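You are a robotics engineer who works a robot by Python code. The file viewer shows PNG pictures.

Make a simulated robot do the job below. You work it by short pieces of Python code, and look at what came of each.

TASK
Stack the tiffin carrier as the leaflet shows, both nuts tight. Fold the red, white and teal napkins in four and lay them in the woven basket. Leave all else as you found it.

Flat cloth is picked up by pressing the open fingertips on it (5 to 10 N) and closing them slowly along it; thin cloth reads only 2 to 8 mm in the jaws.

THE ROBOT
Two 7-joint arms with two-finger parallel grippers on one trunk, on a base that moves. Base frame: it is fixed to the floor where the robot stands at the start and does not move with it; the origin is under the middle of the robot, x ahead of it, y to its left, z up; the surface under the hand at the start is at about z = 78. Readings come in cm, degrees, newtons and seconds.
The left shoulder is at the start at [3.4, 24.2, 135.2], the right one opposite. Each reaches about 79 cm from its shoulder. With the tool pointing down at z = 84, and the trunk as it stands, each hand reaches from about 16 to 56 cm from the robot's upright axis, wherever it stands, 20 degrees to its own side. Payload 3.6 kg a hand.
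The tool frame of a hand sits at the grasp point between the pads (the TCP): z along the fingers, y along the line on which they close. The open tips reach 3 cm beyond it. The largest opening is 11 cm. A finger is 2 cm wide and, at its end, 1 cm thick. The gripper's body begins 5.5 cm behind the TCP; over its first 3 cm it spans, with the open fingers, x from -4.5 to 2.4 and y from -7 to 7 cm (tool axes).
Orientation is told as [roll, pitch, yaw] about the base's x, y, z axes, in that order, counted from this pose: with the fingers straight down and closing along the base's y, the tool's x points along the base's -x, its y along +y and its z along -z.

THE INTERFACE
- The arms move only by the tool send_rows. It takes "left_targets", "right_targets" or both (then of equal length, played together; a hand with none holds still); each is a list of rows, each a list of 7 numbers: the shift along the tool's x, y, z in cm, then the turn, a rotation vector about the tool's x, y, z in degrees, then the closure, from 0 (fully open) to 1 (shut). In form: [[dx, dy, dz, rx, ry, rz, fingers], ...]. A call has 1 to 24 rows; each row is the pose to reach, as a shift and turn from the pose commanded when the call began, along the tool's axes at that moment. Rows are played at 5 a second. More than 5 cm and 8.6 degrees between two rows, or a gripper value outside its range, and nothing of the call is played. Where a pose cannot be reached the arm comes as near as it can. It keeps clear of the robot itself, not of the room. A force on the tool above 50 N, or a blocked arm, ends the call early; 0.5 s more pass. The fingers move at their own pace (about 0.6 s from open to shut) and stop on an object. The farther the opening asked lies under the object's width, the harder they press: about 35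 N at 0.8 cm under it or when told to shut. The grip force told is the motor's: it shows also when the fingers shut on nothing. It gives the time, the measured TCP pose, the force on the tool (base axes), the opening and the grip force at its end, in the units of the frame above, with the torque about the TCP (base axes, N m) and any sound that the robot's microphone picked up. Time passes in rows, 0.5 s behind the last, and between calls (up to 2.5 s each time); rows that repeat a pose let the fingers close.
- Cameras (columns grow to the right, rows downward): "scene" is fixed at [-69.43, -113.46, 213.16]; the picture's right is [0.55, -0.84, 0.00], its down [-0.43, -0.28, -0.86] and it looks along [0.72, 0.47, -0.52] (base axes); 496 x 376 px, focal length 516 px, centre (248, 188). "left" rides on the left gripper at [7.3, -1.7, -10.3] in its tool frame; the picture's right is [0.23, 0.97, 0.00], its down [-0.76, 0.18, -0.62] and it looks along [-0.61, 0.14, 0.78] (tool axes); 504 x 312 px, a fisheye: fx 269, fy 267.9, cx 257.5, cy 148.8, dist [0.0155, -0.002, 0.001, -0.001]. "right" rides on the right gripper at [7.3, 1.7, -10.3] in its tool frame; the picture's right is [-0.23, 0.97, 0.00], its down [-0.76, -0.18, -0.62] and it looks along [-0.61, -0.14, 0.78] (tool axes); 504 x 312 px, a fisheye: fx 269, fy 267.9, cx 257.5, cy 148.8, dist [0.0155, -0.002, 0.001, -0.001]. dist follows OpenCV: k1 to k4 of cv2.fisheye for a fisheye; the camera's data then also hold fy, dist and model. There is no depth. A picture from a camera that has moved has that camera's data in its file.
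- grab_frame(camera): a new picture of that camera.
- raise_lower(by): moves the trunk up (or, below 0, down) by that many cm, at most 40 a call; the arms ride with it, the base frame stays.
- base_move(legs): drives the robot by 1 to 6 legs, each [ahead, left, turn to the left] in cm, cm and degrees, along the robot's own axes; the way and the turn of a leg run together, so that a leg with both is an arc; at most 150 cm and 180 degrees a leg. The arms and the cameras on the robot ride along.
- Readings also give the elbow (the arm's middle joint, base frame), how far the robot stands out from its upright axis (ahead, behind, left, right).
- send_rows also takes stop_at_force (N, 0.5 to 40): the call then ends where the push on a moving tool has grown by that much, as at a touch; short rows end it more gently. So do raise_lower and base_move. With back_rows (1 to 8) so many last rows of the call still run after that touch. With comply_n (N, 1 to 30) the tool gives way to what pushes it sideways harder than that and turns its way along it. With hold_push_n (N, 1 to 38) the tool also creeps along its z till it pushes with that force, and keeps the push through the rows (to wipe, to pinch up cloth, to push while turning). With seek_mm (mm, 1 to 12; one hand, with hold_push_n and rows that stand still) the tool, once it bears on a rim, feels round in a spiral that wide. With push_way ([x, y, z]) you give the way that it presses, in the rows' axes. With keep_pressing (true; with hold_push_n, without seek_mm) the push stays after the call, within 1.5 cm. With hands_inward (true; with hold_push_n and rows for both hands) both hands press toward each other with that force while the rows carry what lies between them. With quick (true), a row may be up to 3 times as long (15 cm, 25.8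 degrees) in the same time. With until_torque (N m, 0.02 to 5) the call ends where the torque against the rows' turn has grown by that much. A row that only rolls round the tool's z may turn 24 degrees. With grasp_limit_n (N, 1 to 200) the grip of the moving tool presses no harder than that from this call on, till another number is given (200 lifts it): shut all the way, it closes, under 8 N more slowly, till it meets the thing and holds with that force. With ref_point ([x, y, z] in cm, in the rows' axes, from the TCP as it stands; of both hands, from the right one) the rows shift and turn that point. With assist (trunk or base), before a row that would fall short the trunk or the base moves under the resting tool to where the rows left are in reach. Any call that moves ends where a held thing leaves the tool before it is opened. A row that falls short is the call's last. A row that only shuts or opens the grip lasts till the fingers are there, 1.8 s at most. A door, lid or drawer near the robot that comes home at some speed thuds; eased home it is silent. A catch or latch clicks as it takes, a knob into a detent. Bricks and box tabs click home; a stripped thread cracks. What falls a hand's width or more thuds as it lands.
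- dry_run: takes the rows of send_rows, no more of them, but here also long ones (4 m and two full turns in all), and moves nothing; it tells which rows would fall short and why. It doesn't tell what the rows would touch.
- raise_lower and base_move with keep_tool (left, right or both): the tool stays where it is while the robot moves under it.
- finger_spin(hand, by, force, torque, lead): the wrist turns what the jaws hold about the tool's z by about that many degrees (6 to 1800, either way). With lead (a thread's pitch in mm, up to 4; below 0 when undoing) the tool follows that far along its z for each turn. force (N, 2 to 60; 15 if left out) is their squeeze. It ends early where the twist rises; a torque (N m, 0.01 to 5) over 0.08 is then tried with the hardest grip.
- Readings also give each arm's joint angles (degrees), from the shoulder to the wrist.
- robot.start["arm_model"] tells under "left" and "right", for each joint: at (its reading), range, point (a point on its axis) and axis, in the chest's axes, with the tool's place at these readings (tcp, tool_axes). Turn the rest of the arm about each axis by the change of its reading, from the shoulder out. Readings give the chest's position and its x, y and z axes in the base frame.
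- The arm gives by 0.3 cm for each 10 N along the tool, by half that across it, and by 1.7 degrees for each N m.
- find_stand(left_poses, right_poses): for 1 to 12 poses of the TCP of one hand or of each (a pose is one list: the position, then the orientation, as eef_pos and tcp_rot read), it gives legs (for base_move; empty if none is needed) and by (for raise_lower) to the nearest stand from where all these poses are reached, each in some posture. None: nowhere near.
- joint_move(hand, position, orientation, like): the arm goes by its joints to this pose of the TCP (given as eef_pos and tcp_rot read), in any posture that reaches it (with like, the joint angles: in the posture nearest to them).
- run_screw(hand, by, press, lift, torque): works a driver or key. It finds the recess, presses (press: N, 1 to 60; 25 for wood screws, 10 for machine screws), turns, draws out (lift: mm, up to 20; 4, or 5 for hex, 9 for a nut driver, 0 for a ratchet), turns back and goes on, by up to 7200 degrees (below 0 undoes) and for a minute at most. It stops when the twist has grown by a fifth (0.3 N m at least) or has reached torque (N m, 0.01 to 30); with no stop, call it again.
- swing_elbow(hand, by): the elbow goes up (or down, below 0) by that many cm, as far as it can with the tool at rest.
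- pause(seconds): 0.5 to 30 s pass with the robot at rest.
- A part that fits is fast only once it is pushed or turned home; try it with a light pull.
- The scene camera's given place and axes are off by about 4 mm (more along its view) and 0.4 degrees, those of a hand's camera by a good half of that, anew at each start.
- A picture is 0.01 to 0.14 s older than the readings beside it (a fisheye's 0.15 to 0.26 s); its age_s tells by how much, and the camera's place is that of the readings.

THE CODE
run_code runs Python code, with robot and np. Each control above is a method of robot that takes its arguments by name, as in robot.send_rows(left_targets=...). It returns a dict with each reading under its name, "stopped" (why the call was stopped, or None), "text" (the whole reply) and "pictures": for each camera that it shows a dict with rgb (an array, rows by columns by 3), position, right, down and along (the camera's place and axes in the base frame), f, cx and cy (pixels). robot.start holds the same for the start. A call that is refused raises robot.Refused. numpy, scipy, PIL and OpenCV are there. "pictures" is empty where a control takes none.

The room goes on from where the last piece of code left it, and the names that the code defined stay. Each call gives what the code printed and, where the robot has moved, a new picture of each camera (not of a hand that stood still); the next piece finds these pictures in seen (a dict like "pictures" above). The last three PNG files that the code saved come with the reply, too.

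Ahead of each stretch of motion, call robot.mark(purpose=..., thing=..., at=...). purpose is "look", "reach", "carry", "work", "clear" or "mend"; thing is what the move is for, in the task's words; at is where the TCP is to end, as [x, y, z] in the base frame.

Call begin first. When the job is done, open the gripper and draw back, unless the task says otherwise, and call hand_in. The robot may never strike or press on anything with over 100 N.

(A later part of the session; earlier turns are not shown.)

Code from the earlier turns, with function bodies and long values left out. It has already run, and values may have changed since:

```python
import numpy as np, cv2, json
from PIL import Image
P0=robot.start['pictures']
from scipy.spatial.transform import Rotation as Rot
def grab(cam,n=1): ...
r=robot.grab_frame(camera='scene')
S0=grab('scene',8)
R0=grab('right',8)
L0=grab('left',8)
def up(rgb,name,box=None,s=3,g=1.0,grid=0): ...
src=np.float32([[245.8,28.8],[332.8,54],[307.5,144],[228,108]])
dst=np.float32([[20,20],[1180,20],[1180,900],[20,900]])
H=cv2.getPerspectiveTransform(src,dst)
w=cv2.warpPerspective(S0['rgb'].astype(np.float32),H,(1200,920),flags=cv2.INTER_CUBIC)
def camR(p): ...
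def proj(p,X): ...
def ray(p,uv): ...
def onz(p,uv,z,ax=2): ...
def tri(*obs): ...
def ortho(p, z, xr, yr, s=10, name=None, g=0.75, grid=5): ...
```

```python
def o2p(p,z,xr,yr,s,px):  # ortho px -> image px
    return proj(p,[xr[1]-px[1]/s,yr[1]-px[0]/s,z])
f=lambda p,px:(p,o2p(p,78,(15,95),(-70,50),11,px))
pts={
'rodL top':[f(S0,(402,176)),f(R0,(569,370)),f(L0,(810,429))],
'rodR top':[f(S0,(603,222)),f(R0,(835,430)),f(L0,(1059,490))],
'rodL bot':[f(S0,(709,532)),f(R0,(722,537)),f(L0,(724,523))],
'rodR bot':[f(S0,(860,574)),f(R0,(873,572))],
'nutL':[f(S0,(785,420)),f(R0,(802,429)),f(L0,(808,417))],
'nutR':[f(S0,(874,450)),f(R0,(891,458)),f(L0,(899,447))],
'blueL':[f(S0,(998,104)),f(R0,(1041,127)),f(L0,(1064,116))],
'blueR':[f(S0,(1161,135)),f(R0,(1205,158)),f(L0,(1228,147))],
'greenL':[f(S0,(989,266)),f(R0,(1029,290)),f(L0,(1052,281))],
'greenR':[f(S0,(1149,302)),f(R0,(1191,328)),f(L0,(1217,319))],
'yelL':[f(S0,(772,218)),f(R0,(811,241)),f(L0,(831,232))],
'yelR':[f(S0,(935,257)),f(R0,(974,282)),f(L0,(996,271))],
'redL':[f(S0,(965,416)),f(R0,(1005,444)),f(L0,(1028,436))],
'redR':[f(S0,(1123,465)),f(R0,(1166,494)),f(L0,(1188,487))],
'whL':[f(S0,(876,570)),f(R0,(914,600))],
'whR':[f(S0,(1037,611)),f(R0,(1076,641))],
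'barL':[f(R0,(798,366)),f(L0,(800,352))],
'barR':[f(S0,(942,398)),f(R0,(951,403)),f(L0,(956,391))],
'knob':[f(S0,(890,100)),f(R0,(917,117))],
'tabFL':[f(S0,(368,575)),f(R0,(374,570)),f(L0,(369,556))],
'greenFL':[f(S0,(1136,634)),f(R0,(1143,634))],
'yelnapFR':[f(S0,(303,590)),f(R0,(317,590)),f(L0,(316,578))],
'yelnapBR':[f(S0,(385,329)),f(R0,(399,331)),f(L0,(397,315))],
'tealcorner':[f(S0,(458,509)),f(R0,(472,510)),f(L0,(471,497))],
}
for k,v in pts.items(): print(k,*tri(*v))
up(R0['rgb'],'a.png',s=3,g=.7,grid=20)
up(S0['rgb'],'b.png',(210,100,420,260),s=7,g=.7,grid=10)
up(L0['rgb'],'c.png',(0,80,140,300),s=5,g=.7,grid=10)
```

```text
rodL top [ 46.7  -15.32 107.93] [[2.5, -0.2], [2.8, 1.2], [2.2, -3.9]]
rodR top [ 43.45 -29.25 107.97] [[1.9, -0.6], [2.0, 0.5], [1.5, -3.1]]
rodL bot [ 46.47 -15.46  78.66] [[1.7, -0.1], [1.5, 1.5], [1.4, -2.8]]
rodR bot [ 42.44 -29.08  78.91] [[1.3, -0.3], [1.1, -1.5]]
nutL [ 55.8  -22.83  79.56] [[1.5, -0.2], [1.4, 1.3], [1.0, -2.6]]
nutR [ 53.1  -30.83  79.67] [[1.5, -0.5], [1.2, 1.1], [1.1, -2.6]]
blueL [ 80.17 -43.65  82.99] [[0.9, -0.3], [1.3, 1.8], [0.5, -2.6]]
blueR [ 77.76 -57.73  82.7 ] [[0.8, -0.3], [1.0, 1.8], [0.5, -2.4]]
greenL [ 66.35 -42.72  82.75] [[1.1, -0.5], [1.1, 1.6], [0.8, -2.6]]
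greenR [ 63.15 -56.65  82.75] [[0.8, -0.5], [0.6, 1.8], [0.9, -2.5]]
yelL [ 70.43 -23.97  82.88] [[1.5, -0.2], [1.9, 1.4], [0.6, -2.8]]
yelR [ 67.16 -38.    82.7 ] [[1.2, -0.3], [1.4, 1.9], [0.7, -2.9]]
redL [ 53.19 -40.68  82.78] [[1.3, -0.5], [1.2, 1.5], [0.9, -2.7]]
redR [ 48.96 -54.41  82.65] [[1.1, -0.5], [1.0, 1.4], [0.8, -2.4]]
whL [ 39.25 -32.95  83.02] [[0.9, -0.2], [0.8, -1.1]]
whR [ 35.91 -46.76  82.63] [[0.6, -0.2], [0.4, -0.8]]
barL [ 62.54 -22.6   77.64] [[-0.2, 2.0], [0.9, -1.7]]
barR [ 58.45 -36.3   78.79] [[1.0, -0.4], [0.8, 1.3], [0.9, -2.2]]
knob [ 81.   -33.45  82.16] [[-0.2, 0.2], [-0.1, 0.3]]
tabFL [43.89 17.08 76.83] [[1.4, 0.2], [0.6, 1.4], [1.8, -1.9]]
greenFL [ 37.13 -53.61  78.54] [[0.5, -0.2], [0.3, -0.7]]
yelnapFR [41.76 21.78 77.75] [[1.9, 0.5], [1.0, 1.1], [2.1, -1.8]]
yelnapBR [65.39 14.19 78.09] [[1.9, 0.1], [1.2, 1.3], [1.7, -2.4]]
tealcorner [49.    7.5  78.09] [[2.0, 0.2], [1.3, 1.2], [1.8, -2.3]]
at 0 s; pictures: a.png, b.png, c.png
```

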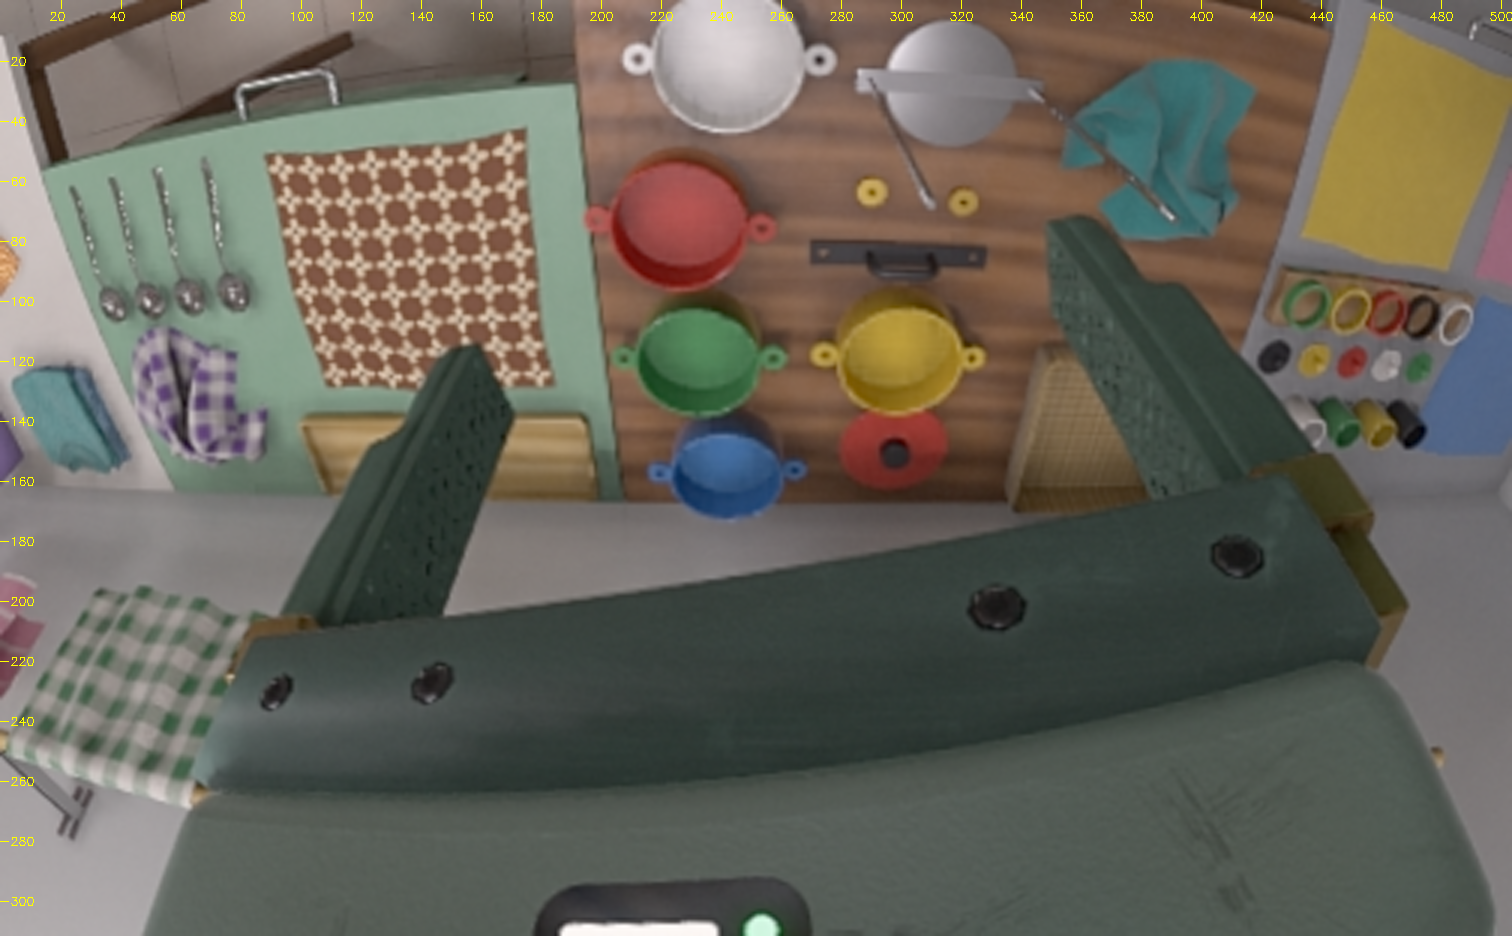

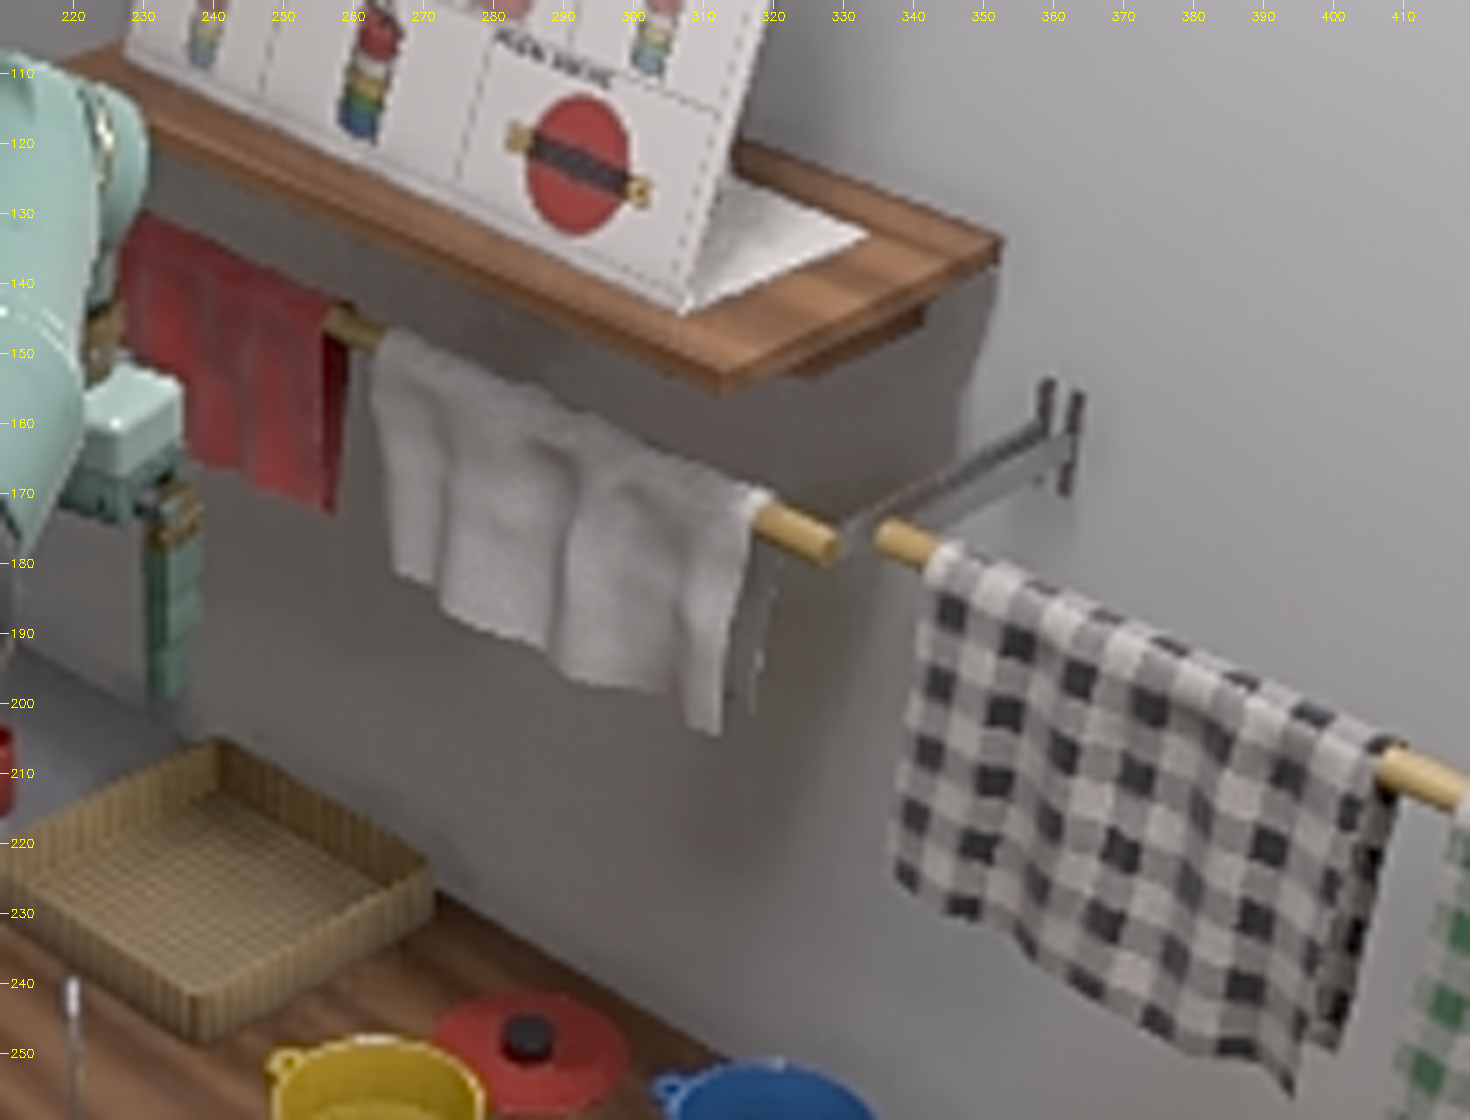

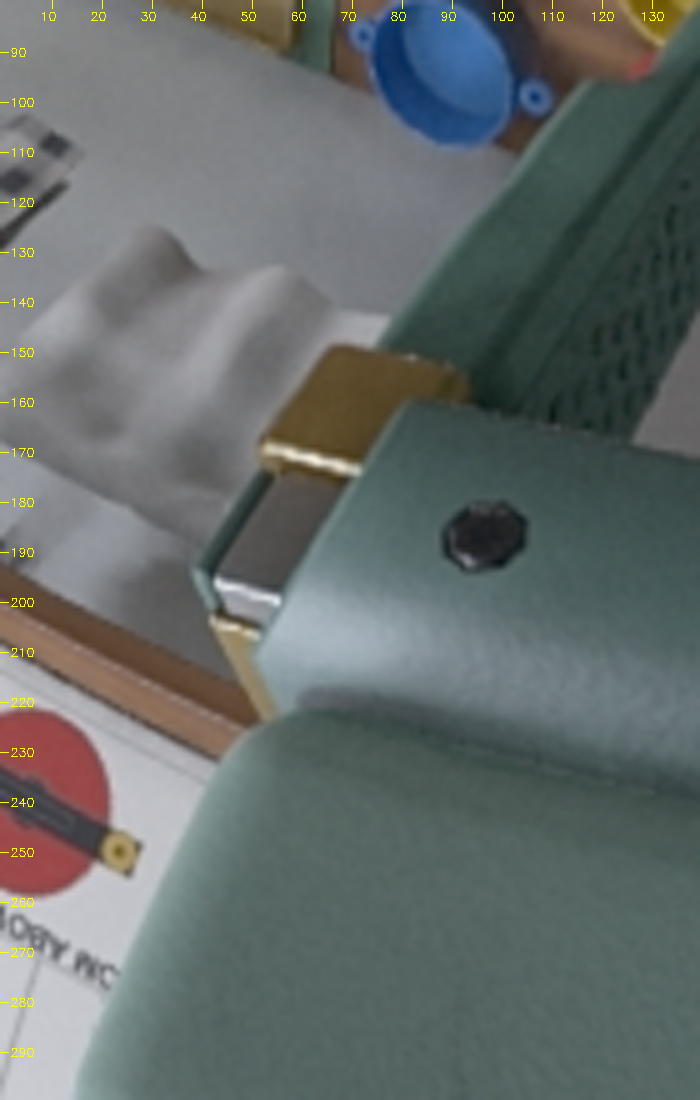

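```python
TH=-13.4
RT=Rot.from_euler('z',TH,degrees=True).as_matrix()
def T(X): return np.asarray(X,float)@RT      # base -> table axes (u to the wall, v to the left)
def B(U): return np.asarray(U,float)@RT.T
def Tc(p):
    q=dict(p)
    for k in('position','right','down','along'): q[k]=T(p[k])
    return q
np.set_printoptions(precision=2,suppress=True,linewidth=160)
for k,v in pts.items(): print(k,T(tri(*v)[0]))
St,Rt,Lt=Tc(S0),Tc(R0),Tc(L0)
print('leaflet nut',tri((St,(283.3,119.3)),(Lt,(23.5,249.5))))
print('wall', onz(St,(271.5,227),78),onz(St,(357,278),78),onz(Rt,(207,166.5),78),onz(Rt,(335,167),78))
print('shelf back corner',onz(St,(352.5,133.7),96.5,0))
zs=onz(St,(352.5,133.7),96.5,0)[2]
print('shelf front corner',onz(St,(312.8,153.5),zs),onz(St,(218,109),zs),onz(Lt,(0,203),zs),onz(Lt,(42,231),zs))
print('bracket',onz(St,(358.5,161),96.5,0),onz(St,(363,163),96.5,0))
zr=onz(St,(358.5,161),96.5,0)[2]
for q in[(328,177.5),(336,176.5),(318,173.5),(264,148),(256,145),(412,211)]: print(q,onz(St,q,zr))
print('green towel corner',tri((St,(407.5,260.5)),(Rt,(84,204))), tri((St,(477,300)),(Rt,(32,197))))
print('green towel rail',tri((St,(416,213)),(Rt,(67,265))))
print('chk corner',tri((St,(337.5,225)),(Lt,(16,110))))
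```

```text
rodL top [ 48.98  -4.08 107.93]
rodR top [ 49.05 -18.38 107.97]
rodL bot [48.79 -4.27 78.66]
rodR bot [ 48.02 -18.45  78.91]
nutL [59.57 -9.28 79.56]
nutR [ 58.8  -17.68  79.67]
blueL [ 88.1  -23.88  82.99]
blueR [ 89.02 -38.14  82.7 ]
greenL [ 74.44 -26.18  82.75]
greenR [ 74.56 -40.47  82.75]
yelL [74.07 -7.   82.88]
yelR [ 74.14 -21.4   82.7 ]
redL [ 61.17 -27.25  82.78]
redR [ 60.24 -41.58  82.65]
whL [ 45.82 -22.96  83.02]
whR [ 45.77 -37.16  82.63]
barL [66.07 -7.49 77.64]
barR [ 65.27 -21.77  78.79]
knob [ 86.55 -13.77  82.16]
tabFL [38.74 26.79 76.83]
greenFL [ 48.54 -43.55  78.54]
yelnapFR [35.58 30.86 77.75]
yelnapBR [60.32 28.96 78.09]
tealcorner [45.93 18.65 78.09]
leaflet nut (array([ 80.78, -15.39, 141.53]), [[0.1, -0.7], [0.2, -1.3]])
wall [96.78  3.86 78.  ] [ 96.53 -43.25  78.  ] [ 96.27 -43.9   78.  ] [96.57  1.22 78.  ]
shelf back corner [ 96.5  -33.51 136.92]
shelf front corner [ 75.19 -33.77 136.92] [ 77.17  15.16 136.92] [ 78.3  -22.98 136.92] [ 80.83 -13.79 136.92]
bracket [ 96.5  -37.28 127.71] [ 96.5  -39.19 127.67]
(328, 177.5) [ 79.71 -37.27 127.71]
(336, 176.5) [ 82.16 -38.67 127.71]
(318, 173.5) [ 79.38 -33.26 127.71]
(264, 148) [ 79.63  -7.41 127.71]
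(256, 145) [ 79.22  -3.63 127.71]
(412, 211) [ 82.23 -67.12 127.71]
green towel corner (array([ 80.46, -69.56, 110.92]), [[-0.5, 1.0], [-0.0, 1.4]]) (array([ 81.91, -91.76, 109.11]), [[-0.1, 0.2], [-0.0, 0.3]])
green towel rail (array([ 82.63, -68.27, 127.05]), [[-0.2, 0.9], [0.1, 1.2]])
chk corner (array([ 83.09, -40.97, 109.32]), [[0.7, -1.3], [0.8, -1.8]])
at 0 s; pictures: none, as the robot has not moved
```

```python
R_DOWN=np.diag([-1.,1,-1])
def rpy2R(rpy): return Rot.from_euler('xyz',rpy,degrees=True).as_matrix()@R_DOWN
def R2rpy(R): return Rot.from_matrix(R@R_DOWN.T).as_euler('xyz',degrees=True)
def ori(yaw=0,pitch=0,roll=0): return rpy2R([roll,pitch,yaw])     # in table axes
def bpose(U,R): return list(B(U))+list(R2rpy(RT@R))
print(rpy2R(robot.start['right_tcp_rot'])@np.array([7.3,1.7,-10.3])+robot.start['right_eef_pos'],R0['position'])
for name,poses in {
 'blue':[bpose([83,-31,82],ori(90))],
 'green':[bpose([69,-33,82],ori(90))],
 'lid':[bpose([86.5,-13.8,83],ori(0))],
 'all':[bpose([83,-31,82],ori(90)),bpose([43,-11.3,82],ori(90)),bpose([43,-11.3,116],ori(90)),bpose([40,-30,82],ori(90)),bpose([68.5,-14,82],ori(90))],
 'all2':[bpose([83,-31,82],ori(90)),bpose([43,-11.3,82],ori(90)),bpose([43,-11.3,116],ori(90)),bpose([40,-30,82],ori(90)),bpose([86.5,-13.8,83],ori(0))],
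 'near':[bpose([43,-11.3,82],ori(90)),bpose([43,-11.3,116],ori(90))],
 }.items():
    r=robot.find_stand(right_poses=poses); print(name,r['text'])
```

```text
[ 26.94 -34.29 146.9 ] [ 26.94 -34.26 146.88]
blue legs: [[22.5, -7.5, 0.0]]
by: -20.0
green legs: [[7.5, 0.0, 0.0]]
by: -30.0
lid legs: [[15.0, -7.5, 0.0], [0.0, 0.0, 15.0]]
by: -30.0
all legs: [[7.5, -22.5, 0.0], [0.0, 0.0, 30.0]]
by: -10.0
all2 legs: [[7.5, -67.5, 0.0], [0.0, 0.0, 90.0]]
by: -20.0
near legs: []
by: -10.0
at 0 s; pictures: scene
```

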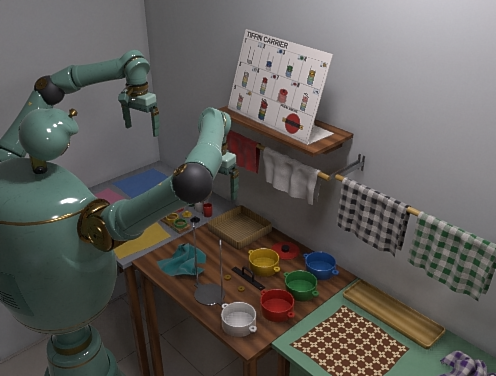

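```python
from scipy.optimize import least_squares
AM=robot.start['arm_model']
def rodr(a,t):
    K=np.array([[0,-a[2],a[1]],[a[2],0,-a[0]],[-a[1],a[0],0]]); return np.eye(3)+np.sin(t)*K+(1-np.cos(t))*K@K
_M={}
for h in('left','right'):
    m=AM[h]; ax=np.array(m['axis'],float); ax/=np.linalg.norm(ax,axis=1,keepdims=True)
    Ra=np.array(m['tool_axes'],float).T; U_,_,V_=np.linalg.svd(Ra)
    _M[h]=(np.array(m['at'],float),np.array(m['point'],float),ax,np.array(m['tcp'],float),U_@V_,np.array(m['range'],float))
def fk(h,q,full=False):
    at,pt,ax,tcp,Ra,rg=_M[h]; R=np.eye(3); t=np.zeros(3); P=[];A=[]
    for i in range(7):
        P.append(R@pt[i]+t); A.append(R@ax[i])
        Ri=rodr(ax[i],np.radians(q[i]-at[i])); t=t+R@(pt[i]-Ri@pt[i]); R=R@Ri
    if full: return R@tcp+t,R@Ra,np.array(P),np.array(A)
    return R@tcp+t,R@Ra
for h in('left','right'):
    p,R,P,A=fk(h,np.zeros(7),True); print(h,p,'\n',R,'\n',P,'\n',A)
    print(fk(h,robot.start[h+'_joint angles'])[0]@np.array(robot.start['chest axes'])+robot.start['chest position'],robot.start[h+'_eef_pos'])
def rows_to(p0,R0_,poses,grips):
    out=[]
    for (p,R),g in zip(poses,grips):
        out.append([float(x) for x in list(R0_.T@(np.asarray(p)-p0))+list(Rot.from_matrix(R0_.T@R).as_rotvec(degrees=True))+[g]])
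    return out
p0=T(robot.start['right_eef_pos']); Rr0=RT.T@rpy2R(robot.start['right_tcp_rot'])
for yaw in(90,-90,0):
  for U in([43,-11.3,116],[43,-11.3,82],[69,-33,82]):
    r=robot.dry_run(right_targets=rows_to(p0,Rr0,[(U,ori(yaw))],[0])); print(yaw,U,r['text'])
print(r.keys())
```

```text
left [  1.99  24.18 -78.98] 
 [[-1. -0.  0.]
 [-0.  1. -0.]
 [-0. -0. -1.]] 
 [[  1.95  17.39   0.02]
 [  1.95  24.2    0.02]
 [  1.96  24.19  -9.34]
 [  4.88  24.18 -31.18]
 [  1.97  24.18 -40.39]
 [  1.98  24.17 -59.98]
 [  1.98  24.17 -65.48]] 
 [[ 0.   -1.    0.  ]
 [ 1.   -0.    0.  ]
 [-0.    0.    1.  ]
 [ 0.   -1.    0.  ]
 [-0.    0.    1.  ]
 [-0.   -0.87  0.5 ]
 [-0.    0.    1.  ]]
[ 41.16  -1.15 145.43] [41.21, -1.18, 145.39]
right [  1.98 -24.16 -78.96] 
 [[-1.  0.  0.]
 [ 0.  1. -0.]
 [-0. -0. -1.]] 
 [[  1.95 -17.34   0.03]
 [  1.95 -24.15   0.03]
 [  1.96 -24.16  -9.32]
 [  4.88 -24.16 -31.16]
 [  1.96 -24.15 -40.38]
 [  1.97 -24.15 -59.96]
 [  1.98 -24.16 -65.46]] 
 [[ 0.   -1.    0.  ]
 [-1.   -0.   -0.  ]
 [ 0.   -0.   -1.  ]
 [ 0.   -1.    0.  ]
 [ 0.   -0.   -1.  ]
 [ 0.   -0.87 -0.5 ]
 [ 0.   -0.   -1.  ]]
[ 34.14 -35.88 136.58] [34.21, -35.91, 136.56]
90 [43, -11.3, 116] every row is in reach
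90 [43, -11.3, 82] right hand would fall short: row 1 (row 1: joint 1, 2 at its end (1 is at the shoulder); short by 18.4 cm and 25.0 degrees; another posture of the arm reaches the last pose; with assist the robot looks for a place from which the rows are in reach)
90 [69, -33, 82] right hand would fall short: row 1 (row 1: joint 1, 2 at its end (1 is at the shoulder); short by 23.5 cm and 30.0 degrees; the last pose is in reach with the trunk moved by -25.0 cm; with assist the robot looks for a place from which the rows are in reach)
-90 [43, -11.3, 116] right hand would fall short: row 1 (row 1: joint 2, 7 at its end (1 is at the shoulder); short by 1.1 cm and 4.0 degrees; another posture of the arm reaches the last pose; with assist the robot looks for a place from which the rows are in reach)
-90 [43, -11.3, 82] right hand would fall short: row 1 (row 1: joint 1, 2 at its end (1 is at the shoulder); short by 18.4 cm and 33.0 degrees; another posture of the arm reaches the last pose; with assist the robot looks for a place from which the rows are in reach)
-90 [69, -33, 82] right hand would fall short: row 1 (row 1: joint 1, 2 at its end (1 is at the shoulder); short by 23.5 cm and 40.0 degrees; the last pose is in reach with the trunk moved by -25.0 cm; with assist the robot looks for a place from which the rows are in reach)
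0 [43, -11.3, 116] every row is in reach
0 [43, -11.3, 82] right hand would fall short: row 1 (row 1: joint 1, 2 at its end (1 is at the shoulder); short by 18.4 cm and 4.0 degrees; another posture of the arm reaches the last pose; with assist the robot looks for a place from which the rows are in reach)
0 [69, -33, 82] right hand would fall short: row 1 (row 1: joint 1, 2 at its end (1 is at the shoulder); short by 23.5 cm and 5.0 degrees; the last pose is in reach with the trunk moved by -25.0 cm; with assist the robot looks for a place from which the rows are in reach)
dict_keys(['stopped', 'text', 'right hand would fall short', 'pictures'])
at 0 s; pictures: scene
```

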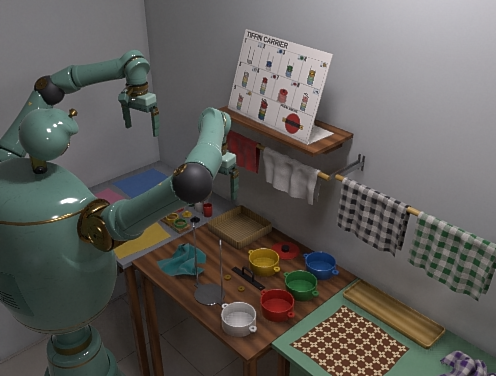

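```python
a=np.ascontiguousarray(up(S0['rgb'],'t.png',s=3,g=.7))
def draw(a,p,X,s,col=(255,255,0),off=(0,0),closed=False):
    uv=(proj(p,X)-off+.5)*s; cv2.polylines(a,[np.round(uv).astype(np.int32)],closed,col,1,cv2.LINE_AA)
t=np.linspace(0,2*np.pi,80)
for z,r_ in[(140,20),(130,20),(120,20),(110,20),(100,15),(90,10),(80,10),(70,12)]:
    draw(a,S0,np.c_[r_*np.cos(t),r_*np.sin(t),z+0*t],3)
Image.fromarray(a[400:,:600]).save('a.png')
def toolbox(a,p,tp,tR,lo,hi,s,off,col):
    import itertools
    c=np.array(list(itertools.product(*zip(lo,hi))))
    for i in range(8):
        for j in range(i):
            if (c[i]!=c[j]).sum()==1: draw(a,p,np.array([c[i],c[j]])@tR.T+tp,s,col,off)
for h,box,n in(('left',(105,40,175,145),'b.png'),('right',(185,100,255,205),'c.png')):
    a=up(S0['rgb'],n,box,s=9,g=.7); b=a.copy()
    tp=np.array(robot.start[h+'_eef_pos']); tR=rpy2R(robot.start[h+'_tcp_rot'])
    toolbox(b,S0,tp,tR,(-4.5,-7,-8.5),(2.4,7,-5.5),9,box[:2],(255,255,0))
    toolbox(b,S0,tp,tR,(-1,5.5,-5.5),(1,6.5,3),9,box[:2],(255,0,0));toolbox(b,S0,tp,tR,(-1,-6.5,-5.5),(1,-5.5,3),9,box[:2],(255,0,0))
    c=np.array([7.3,-1.7 if h=='left' else 1.7,-10.3]); toolbox(b,S0,tp,tR,c-.3,c+.3,9,box[:2],(255,0,255))
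    Image.fromarray(np.hstack([a,b])).save(n)
```

```text
at 0 s; pictures: a.png, b.png, c.png
```

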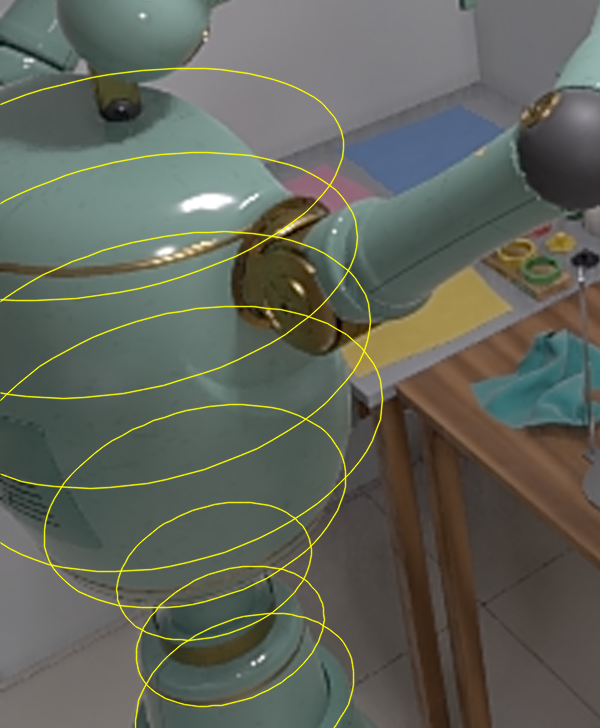

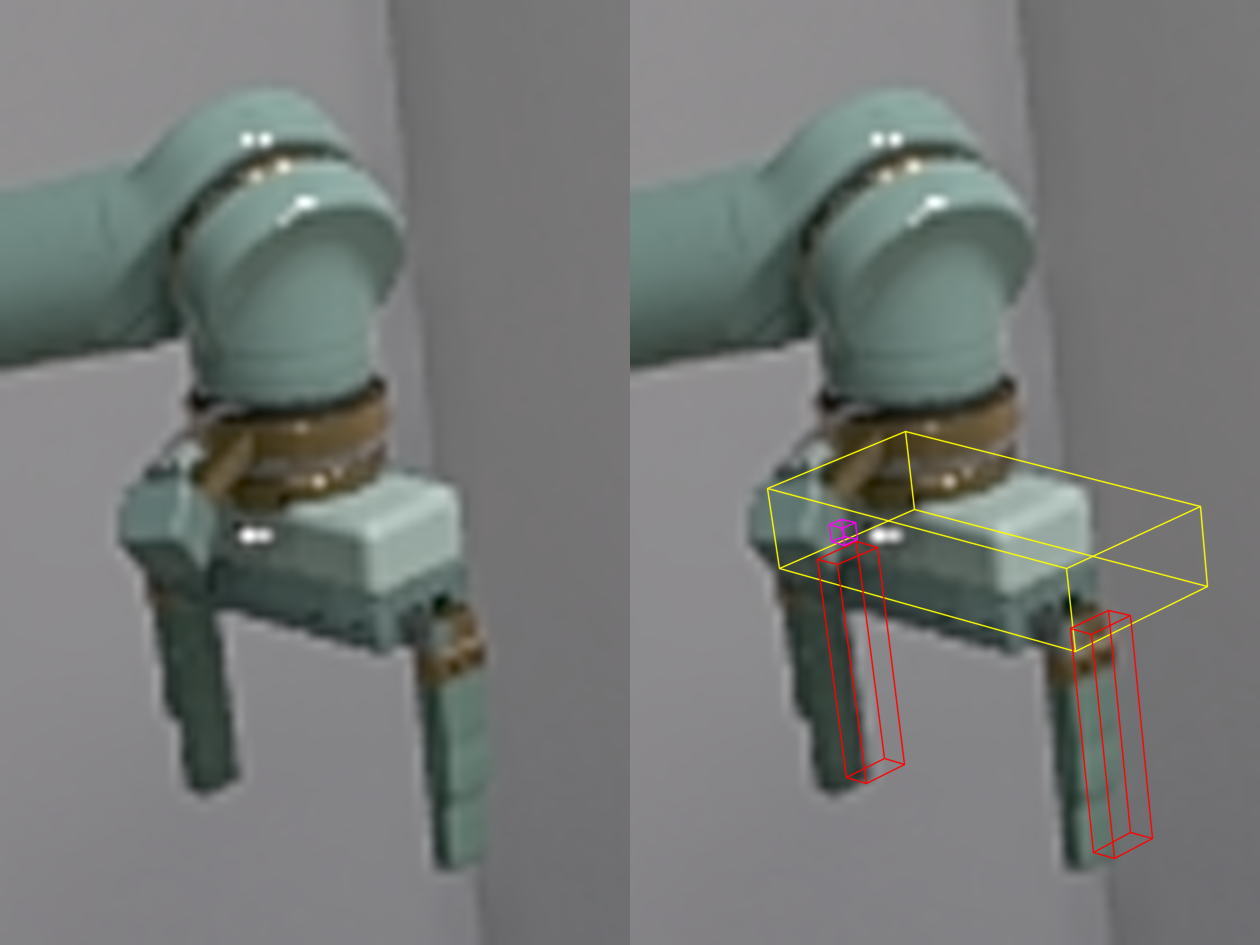

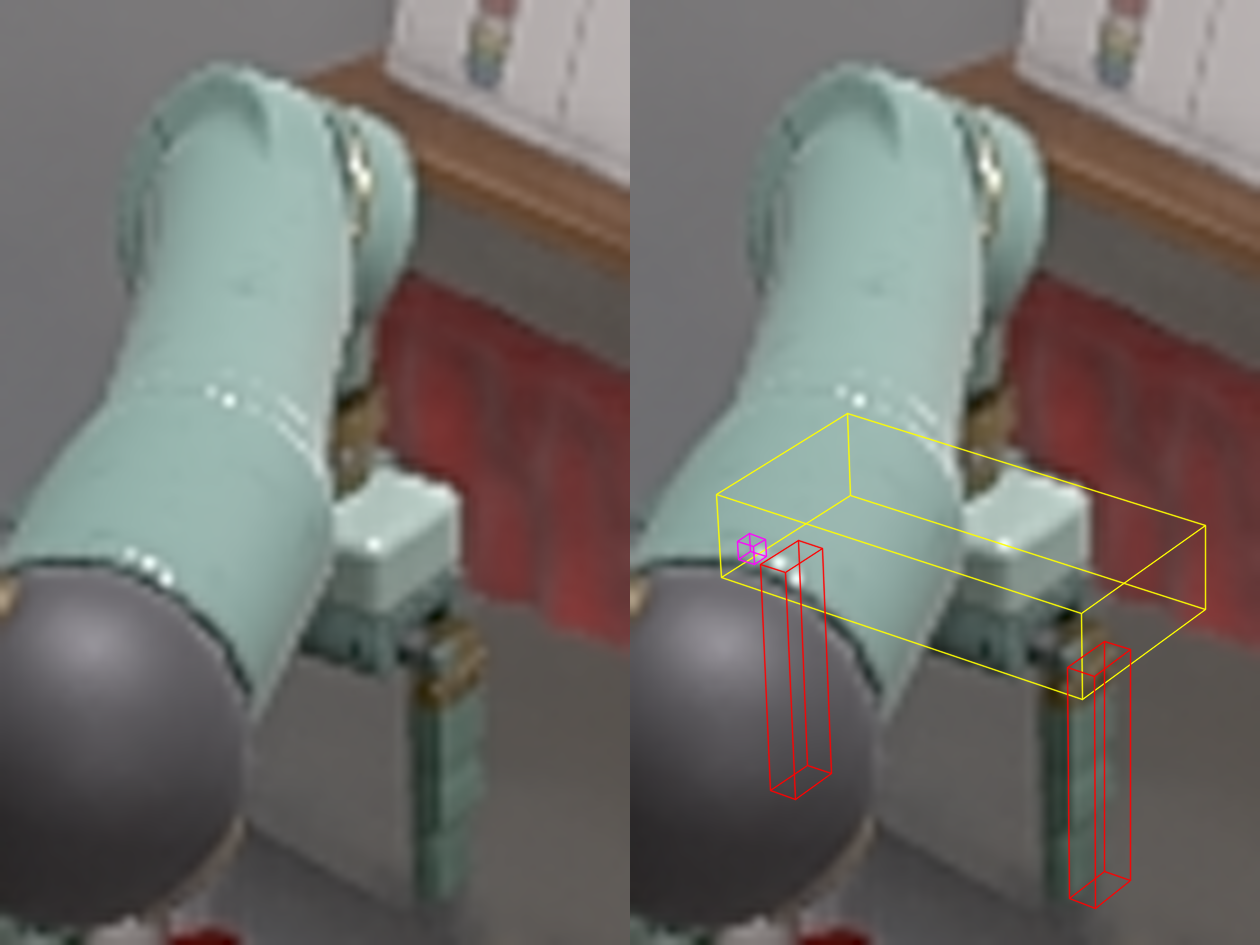

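```python
def ik_all(h,p,R,nsw=72):
    """all solutions (chest axes) over the elbow's swivel"""
    sg=1 if h=='left' else -1
    S=np.array([1.96,24.18*sg,0.02]); W=p-19*R[:,2]; d=np.linalg.norm(W-S)
    e0=np.array([2.92,0,-31.2]); f0=np.array([-2.92,0,-28.8]); l1,l2=np.linalg.norm(e0),np.linalg.norm(f0)
    if d>l1+l2-1e-3: return []
    g=np.arccos(np.clip((d*d-l1*l1-l2*l2)/(2*l1*l2),-1,1)); q4=g+np.arctan2(2.92,31.2)+np.arctan2(2.92,28.8)
    if np.degrees(q4)>144: return []
    R4=rodr(np.array([0,-1.,0]),q4); w0=e0+R4@f0; a=w0/np.linalg.norm(w0); b=(W-S)/d
    def frame(a,ref):
        y=ref-a*(a@ref); y/=np.linalg.norm(y); return np.c_[a,y,np.cross(a,y)]
    F0=frame(a,e0); F1=frame(b,np.array([0,0,-1.])+1e-3); rg=_M[h][5]; out=[]
    a6=np.array([0,-np.sqrt(.75),.5*sg]); z=np.array([0,0,1.*sg])
    for sw in np.linspace(-np.pi,np.pi,nsw,endpoint=False):
        Rs=rodr(b,sw)@F1@F0.T
        e=Rot.from_matrix(Rs).as_euler('YXZ')
        for e_ in(e,np.array([e[0]+np.pi,np.pi-e[1],e[2]+np.pi])):
            q123=(np.degrees([-e_[0],e_[1]*sg,e_[2]*sg])+180)%360-180
            if np.any(q123<rg[:3,0]) or np.any(q123>rg[:3,1]): continue
            Rw=(Rs@R4).T@R@R_DOWN.T
            c=(Rw[2,2]-.25)/.75
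            if c<-1: continue
            for q6 in(np.arccos(min(c,1)),-np.arccos(min(c,1))):
                R6=rodr(a6,q6); v=R6@z; w=Rw@z
                q5=(np.arctan2(w[1],w[0])-np.arctan2(v[1],v[0]))*sg
                R7=(rodr(z,q5)@R6).T@Rw; q7=np.arctan2(R7[1,0],R7[0,0])*sg
                q=np.r_[q123,(np.degrees([q4,q5,q6,q7])+180)%360-180]
                m=np.minimum(q-rg[:,0],rg[:,1]-q).min()
                if m>0: out.append((q,m,np.degrees(sw),S+Rs@e0))
    return out
def chest_of(u,v,hd,z):
    Rc=Rot.from_euler('zy',[0,-2.3],degrees=True).as_matrix(); Rz=Rot.from_euler('z',hd,degrees=True).as_matrix()
    return np.array([u,v,z])+Rz@[1.5,0,0],Rz@Rc
def sols(h,ch,U,R,nsw=72):
    c,Rc=ch; return [(q,m,sw,Rc@e+c) for q,m,sw,e in ik_all(h,Rc.T@(np.asarray(U,float)-c),Rc.T@R,nsw)]
ch0=chest_of(0,0,13.4,135.2)
s=sols('right',ch0,p0,Rr0,360); q0=np.array(robot.start['right_joint angles']); print(min(s,key=lambda x:np.abs(x[0]-q0).max()))
def show(h,ch,lst):
    for n,U,R in lst:
        s=sols(h,ch,U,R); txt=n.ljust(9)
        for sgn in(-1,1):
            ss=[x for x in s if np.sign(x[0][5])==sgn]
            if ss: b=max(ss,key=lambda x:x[1]); txt+=' | n%2d m%3.0f q%s e%s'%(len(ss),b[1],np.round(b[0]).astype(int),np.round(b[3]).astype(int))
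            else: txt+=' | none'
        print(txt)
lst=[('blue',[83,-31,82],ori(90)),('blueup',[82,-31,89],ori(90)),('top',[43,-11.3,114],ori(90)),('top5',[43,-11.3,117],ori(90)),('bot',[43,-11.3,82],ori(90)),('white',[40,-30,82],ori(90)),('yel',[68.5,-14,82],ori(90)),('lid',[86.5,-13.8,83],ori(90)),('lid0',[86.5,-13.8,83],ori(0)),('bar',[65.7,-14.6,81],ori(90)),('nutL',[48.9,-4.1,111],ori(90))]
for st_ in[(12.5,-20,43,122),(14,-25,40,115),(18,-15,25,115),(14,-35,55,118)]:
    print(st_); show('right',chest_of(*st_),lst)
```

```text
(array([  -7.44,  128.04,   20.42,  111.26,  163.81, -105.78,   62.45]), np.float64(0.18599130219695326), np.float64(-117.0), array([ 18.91, -44.96, 155.  ]))
(12.5, -20, 43, 122)
blue      | n58 m 54 q[ 53  61 -76  56 108 -79 -31] e[ 60 -44 113] | n52 m 54 q[  62   62  -93   56 -106   73  106] e[ 61 -44 114]
blueup    | n57 m 61 q[  38   64  -42   70  103 -101  -18] e[ 59 -47 112] | n52 m 52 q[  71   70  -94   70 -112   82  109] e[ 60 -47 118]
top       | n24 m 10 q[ 154   28 -136  134  153  -66   39] e[ 50 -35 147] | n15 m  3 q[ 126   41 -106  134  -90   94 -169] e[ 59 -35 137]
top5      | n20 m 11 q[ 135   40 -109  132  153  -93   62] e[ 57 -36 140] | n 3 m  4 q[  85   35  -56  132 -135  155  168] e[ 62 -28 123]
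bot       | n33 m 21 q[  78   33 -125  123   79  -74   74] e[ 61 -28 116] | n26 m 21 q[  78   33 -125  123 -143   74 -148] e[ 61 -28 116]
white     | none | none
yel       | n43 m 57 q[ 59  53 -88  87  97 -82  13] e[ 61 -40 112] | n37 m 29 q[  54   53  -79   87 -135   86  143] e[ 60 -40 111]
lid       | none | none
lid0      | none | none
bar       | n39 m 51 q[ 57  54 -88  93  93 -81  18] e[ 61 -41 112] | n33 m 24 q[ 13  13   1  93 140 139  79] e[ 44 -33  94]
nutL      | n20 m 25 q[ 113   36 -104  116  139  -99   60] e[ 61 -30 133] | n 6 m 16 q[  78   33  -63  116 -148  148  155] e[ 62 -28 119]
(14, -25, 40, 115)
blue      | n57 m 61 q[  53   56  -58   65  103 -101  -14] e[ 61 -49 105] | n52 m 47 q[  71   59  -91   65 -117   86  112] e[ 62 -49 110]
blueup    | n53 m 52 q[  60   61  -61   74  112 -110   -5] e[ 61 -51 108] | n51 m 48 q[  85   63  -99   74 -116   94  113] e[ 62 -51 114]
top       | n 9 m  5 q[ 126   29  -96  117  159 -106   69] e[ 58 -36 133] | n 8 m  9 q[ 161   13 -135  117  -44   73  163] e[ 44 -38 144]
top5      | none | n10 m  9 q[ 160   16 -131  113  -49   82  163] e[ 45 -39 144]
bot       | n22 m 23 q[  91   21 -123  121   96  -72   72] e[ 61 -29 115] | n15 m 23 q[  91   21 -123  121 -124   72 -148] e[ 61 -29 115]
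white     | none | none
yel       | n33 m 57 q[ 69  44 -88  87 105 -93  22] e[ 63 -42 108] | n28 m 28 q[  65   44  -81   87 -136   98  143] e[ 62 -42 106]
lid       | none | none
lid0      | none | none
bar       | n29 m 51 q[ 73  46 -96  93 104 -88  26] e[ 63 -42 109] | n24 m 24 q[  63   46  -82   93 -138   97  148] e[ 62 -43 105]
nutL      | n14 m 13 q[ 111   23  -92   99  151 -115   65] e[ 59 -31 127] | n20 m 15 q[  92   20  -67   99 -143  149  151] e[ 60 -28 118]
(18, -15, 25, 115)
blue      | n57 m 61 q[  59   49  -66   65  103 -100  -21] e[ 59 -47 105] | n52 m 48 q[  74   50  -95   65 -116   86  105] e[ 60 -47 110]
blueup    | n49 m 52 q[  66   54  -68   74  112 -110  -11] e[ 59 -49 108] | n45 m 47 q[  86   55 -100   74 -116   93  106] e[ 60 -49 114]
top       | n 6 m  2 q[ 126   28  -87  127  162 -104   66] e[ 57 -37 133] | n 7 m  8 q[ 162   18 -123  127  -47   74  163] e[ 43 -38 144]
top5      | none | n 8 m 10 q[ 160   22 -118  123  -51   83  162] e[ 45 -39 143]
bot       | n23 m 13 q[  99   10 -132  131   87  -62   75] e[ 61 -25 119] | n17 m 13 q[  99   10 -132  131 -127   62 -138] e[ 61 -25 119]
white     | none | none
yel       | n24 m 50 q[ 71  40 -92  94 104 -93  19] e[ 61 -41 108] | n19 m 29 q[  71   40  -92   94 -132   93  143] e[ 61 -41 108]
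lid       | none | none
lid0      | none | none
bar       | n24 m 44 q[  74   41 -100  100  102  -88   22] e[ 61 -42 109] | n20 m 25 q[  64   42  -87  100 -139   98  145] e[ 60 -43 105]
nutL      | n15 m 12 q[ 116   20  -91  111  152 -108   60] e[ 59 -31 129] | n23 m 16 q[  91   15  -65  111 -137  148  154] e[ 61 -27 118]
(14, -35, 55, 118)
blue      | n57 m 65 q[ 33  63 -40  70  99 -98  -6] e[ 64 -52 106] | n52 m 48 q[  63   69  -89   70 -114   79  124] e[ 66 -52 112]
blueup    | n56 m 56 q[  37   69  -39   80  108 -108    3] e[ 65 -54 109] | n56 m 46 q[  73   74  -89   80 -118   90  124] e[ 66 -54 115]
top       | n13 m 12 q[ 118   31  -97  112  152 -108   78] e[ 61 -34 132] | n 9 m  3 q[  87   26  -60  112 -150  161  163] e[ 62 -29 119]
top5      | n10 m  6 q[ 121   31  -95  109  158 -113   79] e[ 60 -34 133] | n 3 m  5 q[  95   26  -64  109 -139  154  167] e[ 62 -29 123]
bot       | n25 m 34 q[  75   29 -108  110   95  -85   75] e[ 62 -31 111] | n19 m 25 q[  87   24 -122  110 -122   70 -145] e[ 61 -28 116]
white     | none | none
yel       | n43 m 61 q[ 63  49 -84  83 102 -90  26] e[ 65 -42 109] | n38 m 22 q[  53   48  -69   83 -142   99  147] e[ 64 -42 106]
lid       | none | none
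lid0      | none | none
bar       | n39 m 55 q[ 61  50 -84  89  99 -89  31] e[ 65 -42 108] | n31 m 19 q[  51   49  -69   89 -143   98  153] e[ 64 -43 105]
nutL      | n15 m 19 q[ 104   27  -91   93  145 -118   71] e[ 61 -30 126] | n 9 m 15 q[  89   25  -70   93 -144  143  157] e[ 61 -28 120]
at 0 s; pictures: none, as the robot has not moved
```

```python
def tool(zdir,xhint):
    z=np.array(zdir,float); z/=np.linalg.norm(z); x=np.array(xhint,float); x-=z*(x@z); x/=np.linalg.norm(x); return np.c_[x,np.cross(z,x),z]
Robs=tool([0,-.574,-.819],[0,1,0])
lstB=[('green',[69,-33,82],ori(90)),('top',[43,-11.3,114],ori(90)),('top5',[43,-11.3,117],ori(90)),('mid',[43,-11.3,100],ori(90)),('bot',[43,-11.3,82],ori(90)),('white',[40,-30,82],ori(90)),('yel',[68.5,-14,82],ori(90)),('bar',[65.7,-14.6,81],ori(90)),('nutR',[48.9,-18.4,111],ori(60))]
for st_ in[(5,0,13.4,118),(6,-3,13.4,120),(7,0,13.4,122)]:
    print(st_); show('right',chest_of(*st_),lstB); show('left',chest_of(*st_),[('obs',[47.2,5,120],Robs),('nutL',[48.9,-4.1,111],ori(-60))])
for st_ in[(18,-3,13.4,118),(19,-3,13.4,120),(17,-6,20,120)]:
    print(st_); show('right',chest_of(*st_),[('blue',[83,-31,82],ori(90)),('lid',[86.5,-13.8,83],ori(90))])
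show('right',ch0,[('pre',[48,-30,116],ori(90))])
```

```text
(5, 0, 13.4, 118)
green     | n58 m 37 q[  74   41 -104   39  125  -80  -57] e[ 42 -35 111] | n52 m 37 q[  76   41 -110   39  -95   78   78] e[ 42 -35 112]
top       | n22 m 10 q[ 134   47 -115  121  154 -102   21] e[ 35 -39 134] | n24 m 23 q[ 140   45 -121  121  -85   97  137] e[ 34 -39 136]
top5      | n17 m  5 q[ 137   46 -114  118  159 -107   22] e[ 35 -39 135] | n23 m 26 q[ 142   44 -120  118  -84  102  133] e[ 33 -39 137]
mid       | n20 m 15 q[ 121   45 -127  129  124  -80   20] e[ 39 -38 130] | n20 m 15 q[ 121   45 -127  129 -101   80  155] e[ 39 -38 130]
bot       | n21 m 25 q[  82   45 -118  119   91  -76   24] e[ 42 -37 114] | n14 m 21 q[  64   49  -96  119 -143   92  150] e[ 39 -39 109]
white     | n29 m 17 q[  68   84 -107  127   85  -74   -6] e[ 26 -51 115] | n26 m 17 q[  68   84 -107  127 -137   74  133] e[ 26 -51 115]
yel       | n58 m 42 q[  76   25 -105   44  120  -81  -34] e[ 44 -26 111] | n52 m 42 q[  76   25 -105   44 -106   81  100] e[ 44 -26 111]
bar       | n53 m 55 q[ 68  32 -88  58 106 -88 -24] e[ 43 -30 109] | n47 m 47 q[  73   32 -100   58 -115   81  108] e[ 44 -30 111]
nutR      | n20 m 17 q[ 132   57 -121  115  147 -105   38] e[ 34 -43 130] | n21 m 29 q[ 101   60  -83  115 -123  130  143] e[ 37 -44 123]
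obs       | n21 m 25 q[  82    6  -46   84  139 -126   20] e[ 33  33 117] | n27 m 41 q[112  18 -92  84 -70  82 118] e[ 28  37 131]
nutL      | n16 m  7 q[ 105  -16  -90   57  145 -117   40] e[ 33  20 127] | n17 m  7 q[ 105  -16  -90   57 -113  117  142] e[ 33  20 127]
(6, -3, 13.4, 120)
green     | n58 m 42 q[ 70  41 -98  44 117 -79 -51] e[ 43 -38 112] | n52 m 42 q[  70   41  -98   44 -107   79   84] e[ 43 -38 112]
top       | n22 m 15 q[ 128   43 -110  122  149  -99   26] e[ 38 -40 135] | n23 m 22 q[ 138   39 -122  122  -82   89  145] e[ 36 -39 139]
top5      | n20 m  9 q[ 131   42 -109  120  155 -103   26] e[ 38 -40 137] | n24 m 24 q[ 141   39 -121  120  -80   94  141] e[ 35 -39 140]
mid       | n20 m 16 q[ 120   37 -129  128  120  -72   23] e[ 42 -37 132] | n19 m 16 q[  93   46  -98  128 -121  101  154] e[ 43 -40 122]
bot       | n27 m 28 q[  75   40 -113  116   88  -79   29] e[ 43 -38 113] | n17 m 16 q[  64   42 -100  116 -144   89  156] e[ 41 -39 110]
white     | n24 m 16 q[  83   75 -128  128   78  -68    4] e[ 31 -52 117] | n20 m 16 q[  83   75 -128  128 -139   68  146] e[ 31 -52 117]
yel       | n59 m 41 q[  74   21 -106   43  119  -79  -32] e[ 45 -27 112] | n53 m 41 q[  74   21 -106   43 -106   79  103] e[ 45 -27 112]
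bar       | n46 m 51 q[ 66  28 -89  56 104 -85 -22] e[ 44 -31 110] | n41 m 46 q[  71   27 -101   56 -115   79  112] e[ 45 -31 111]
nutR      | n20 m 21 q[ 125   54 -116  118  143 -102   43] e[ 37 -45 132] | n20 m 25 q[  89   56  -73  118 -130  135  147] e[ 40 -45 122]
obs       | n20 m 24 q[  81   14  -50   90  140 -120   15] e[ 32  34 118] | n26 m 47 q[107  24 -89  90 -75  83 119] e[ 29  37 130]
nutL      | n17 m 14 q[ 103   -9  -91   69  142 -112   41] e[ 34  21 128] | n20 m 14 q[ 103   -9  -91   69 -111  112  148] e[ 34  21 128]
(7, 0, 13.4, 122)
green     | n58 m 41 q[  69   43 -102   43  120  -74  -56] e[ 43 -36 114] | n52 m 41 q[  69   43 -102   43 -102   74   82] e[ 43 -36 114]
top       | n21 m 15 q[ 141   44 -128  129  146  -85   15] e[ 36 -38 141] | n22 m 15 q[ 141   44 -128  129  -83   85  146] e[ 36 -38 141]
top5      | n22 m 12 q[ 134   48 -114  126  152 -100   24] e[ 37 -40 138] | n24 m 18 q[ 145   43 -127  126  -80   90  141] e[ 35 -38 142]
mid       | n20 m 11 q[ 120   42 -134  133  114  -70   23] e[ 42 -36 133] | n19 m 11 q[ 104   49 -115  133 -116   87  159] e[ 42 -39 127]
bot       | n32 m 26 q[  76   43 -119  118   83  -73   27] e[ 43 -36 116] | n22 m 18 q[  3  20 -25 118 143 146  78] e[ 23 -31  93]
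white     | n33 m 19 q[  59   81 -107  125   75  -68   -3] e[ 29 -51 118] | n29 m 19 q[  59   81 -107  125 -142   68  140] e[ 29 -51 118]
yel       | n58 m 45 q[ 70  26 -99  47 112 -78 -32] e[ 45 -27 113] | n52 m 45 q[  70   26  -99   47 -113   78  104] e[ 45 -27 113]
bar       | n49 m 55 q[ 63  32 -88  59 101 -83 -24] e[ 44 -31 110] | n44 m 47 q[  68   32 -100   59 -116   77  112] e[ 45 -30 112]
nutR      | n20 m 22 q[ 129   59 -123  122  139 -100   40] e[ 36 -44 133] | n20 m 22 q[  94   63  -81  122 -124  125  150] e[ 38 -45 124]
obs       | n23 m 29 q[  75    9  -47   94  135 -122   21] e[ 34  34 117] | n27 m 44 q[105  21 -88  94 -77  79 125] e[ 31  39 131]
nutL      | n18 m 10 q[  99  -13  -89   68  138 -114   45] e[ 35  21 128] | n18 m 10 q[  99  -13  -89   68 -117  114  150] e[ 35  21 128]
(18, -3, 13.4, 118)
blue      | n58 m 34 q[  75   35 -106   36  125  -80  -53] e[ 56 -35 111] | n52 m 34 q[  77   34 -111   36  -95   78   81] e[ 56 -35 112]
lid       | none | none
(19, -3, 13.4, 120)
blue      | n58 m 37 q[  73   36 -105   39  123  -77  -52] e[ 57 -35 112] | n52 m 37 q[  73   36 -105   39 -101   77   84] e[ 57 -35 112]
lid       | none | none
(17, -6, 20, 120)
blue      | n58 m 42 q[  72   43 -104   44  121  -77  -48] e[ 57 -37 113] | n52 m 42 q[  72   43 -104   44 -102   77   89] e[ 57 -37 113]
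lid       | none | none
pre       | n33 m 35 q[  99   75 -104  109  125 -104  -11] e[ 26 -49 137] | n32 m 35 q[  99   75 -104  109 -121  104  104] e[ 26 -49 137]
at 0 s; pictures: none, as the robot has not moved
```

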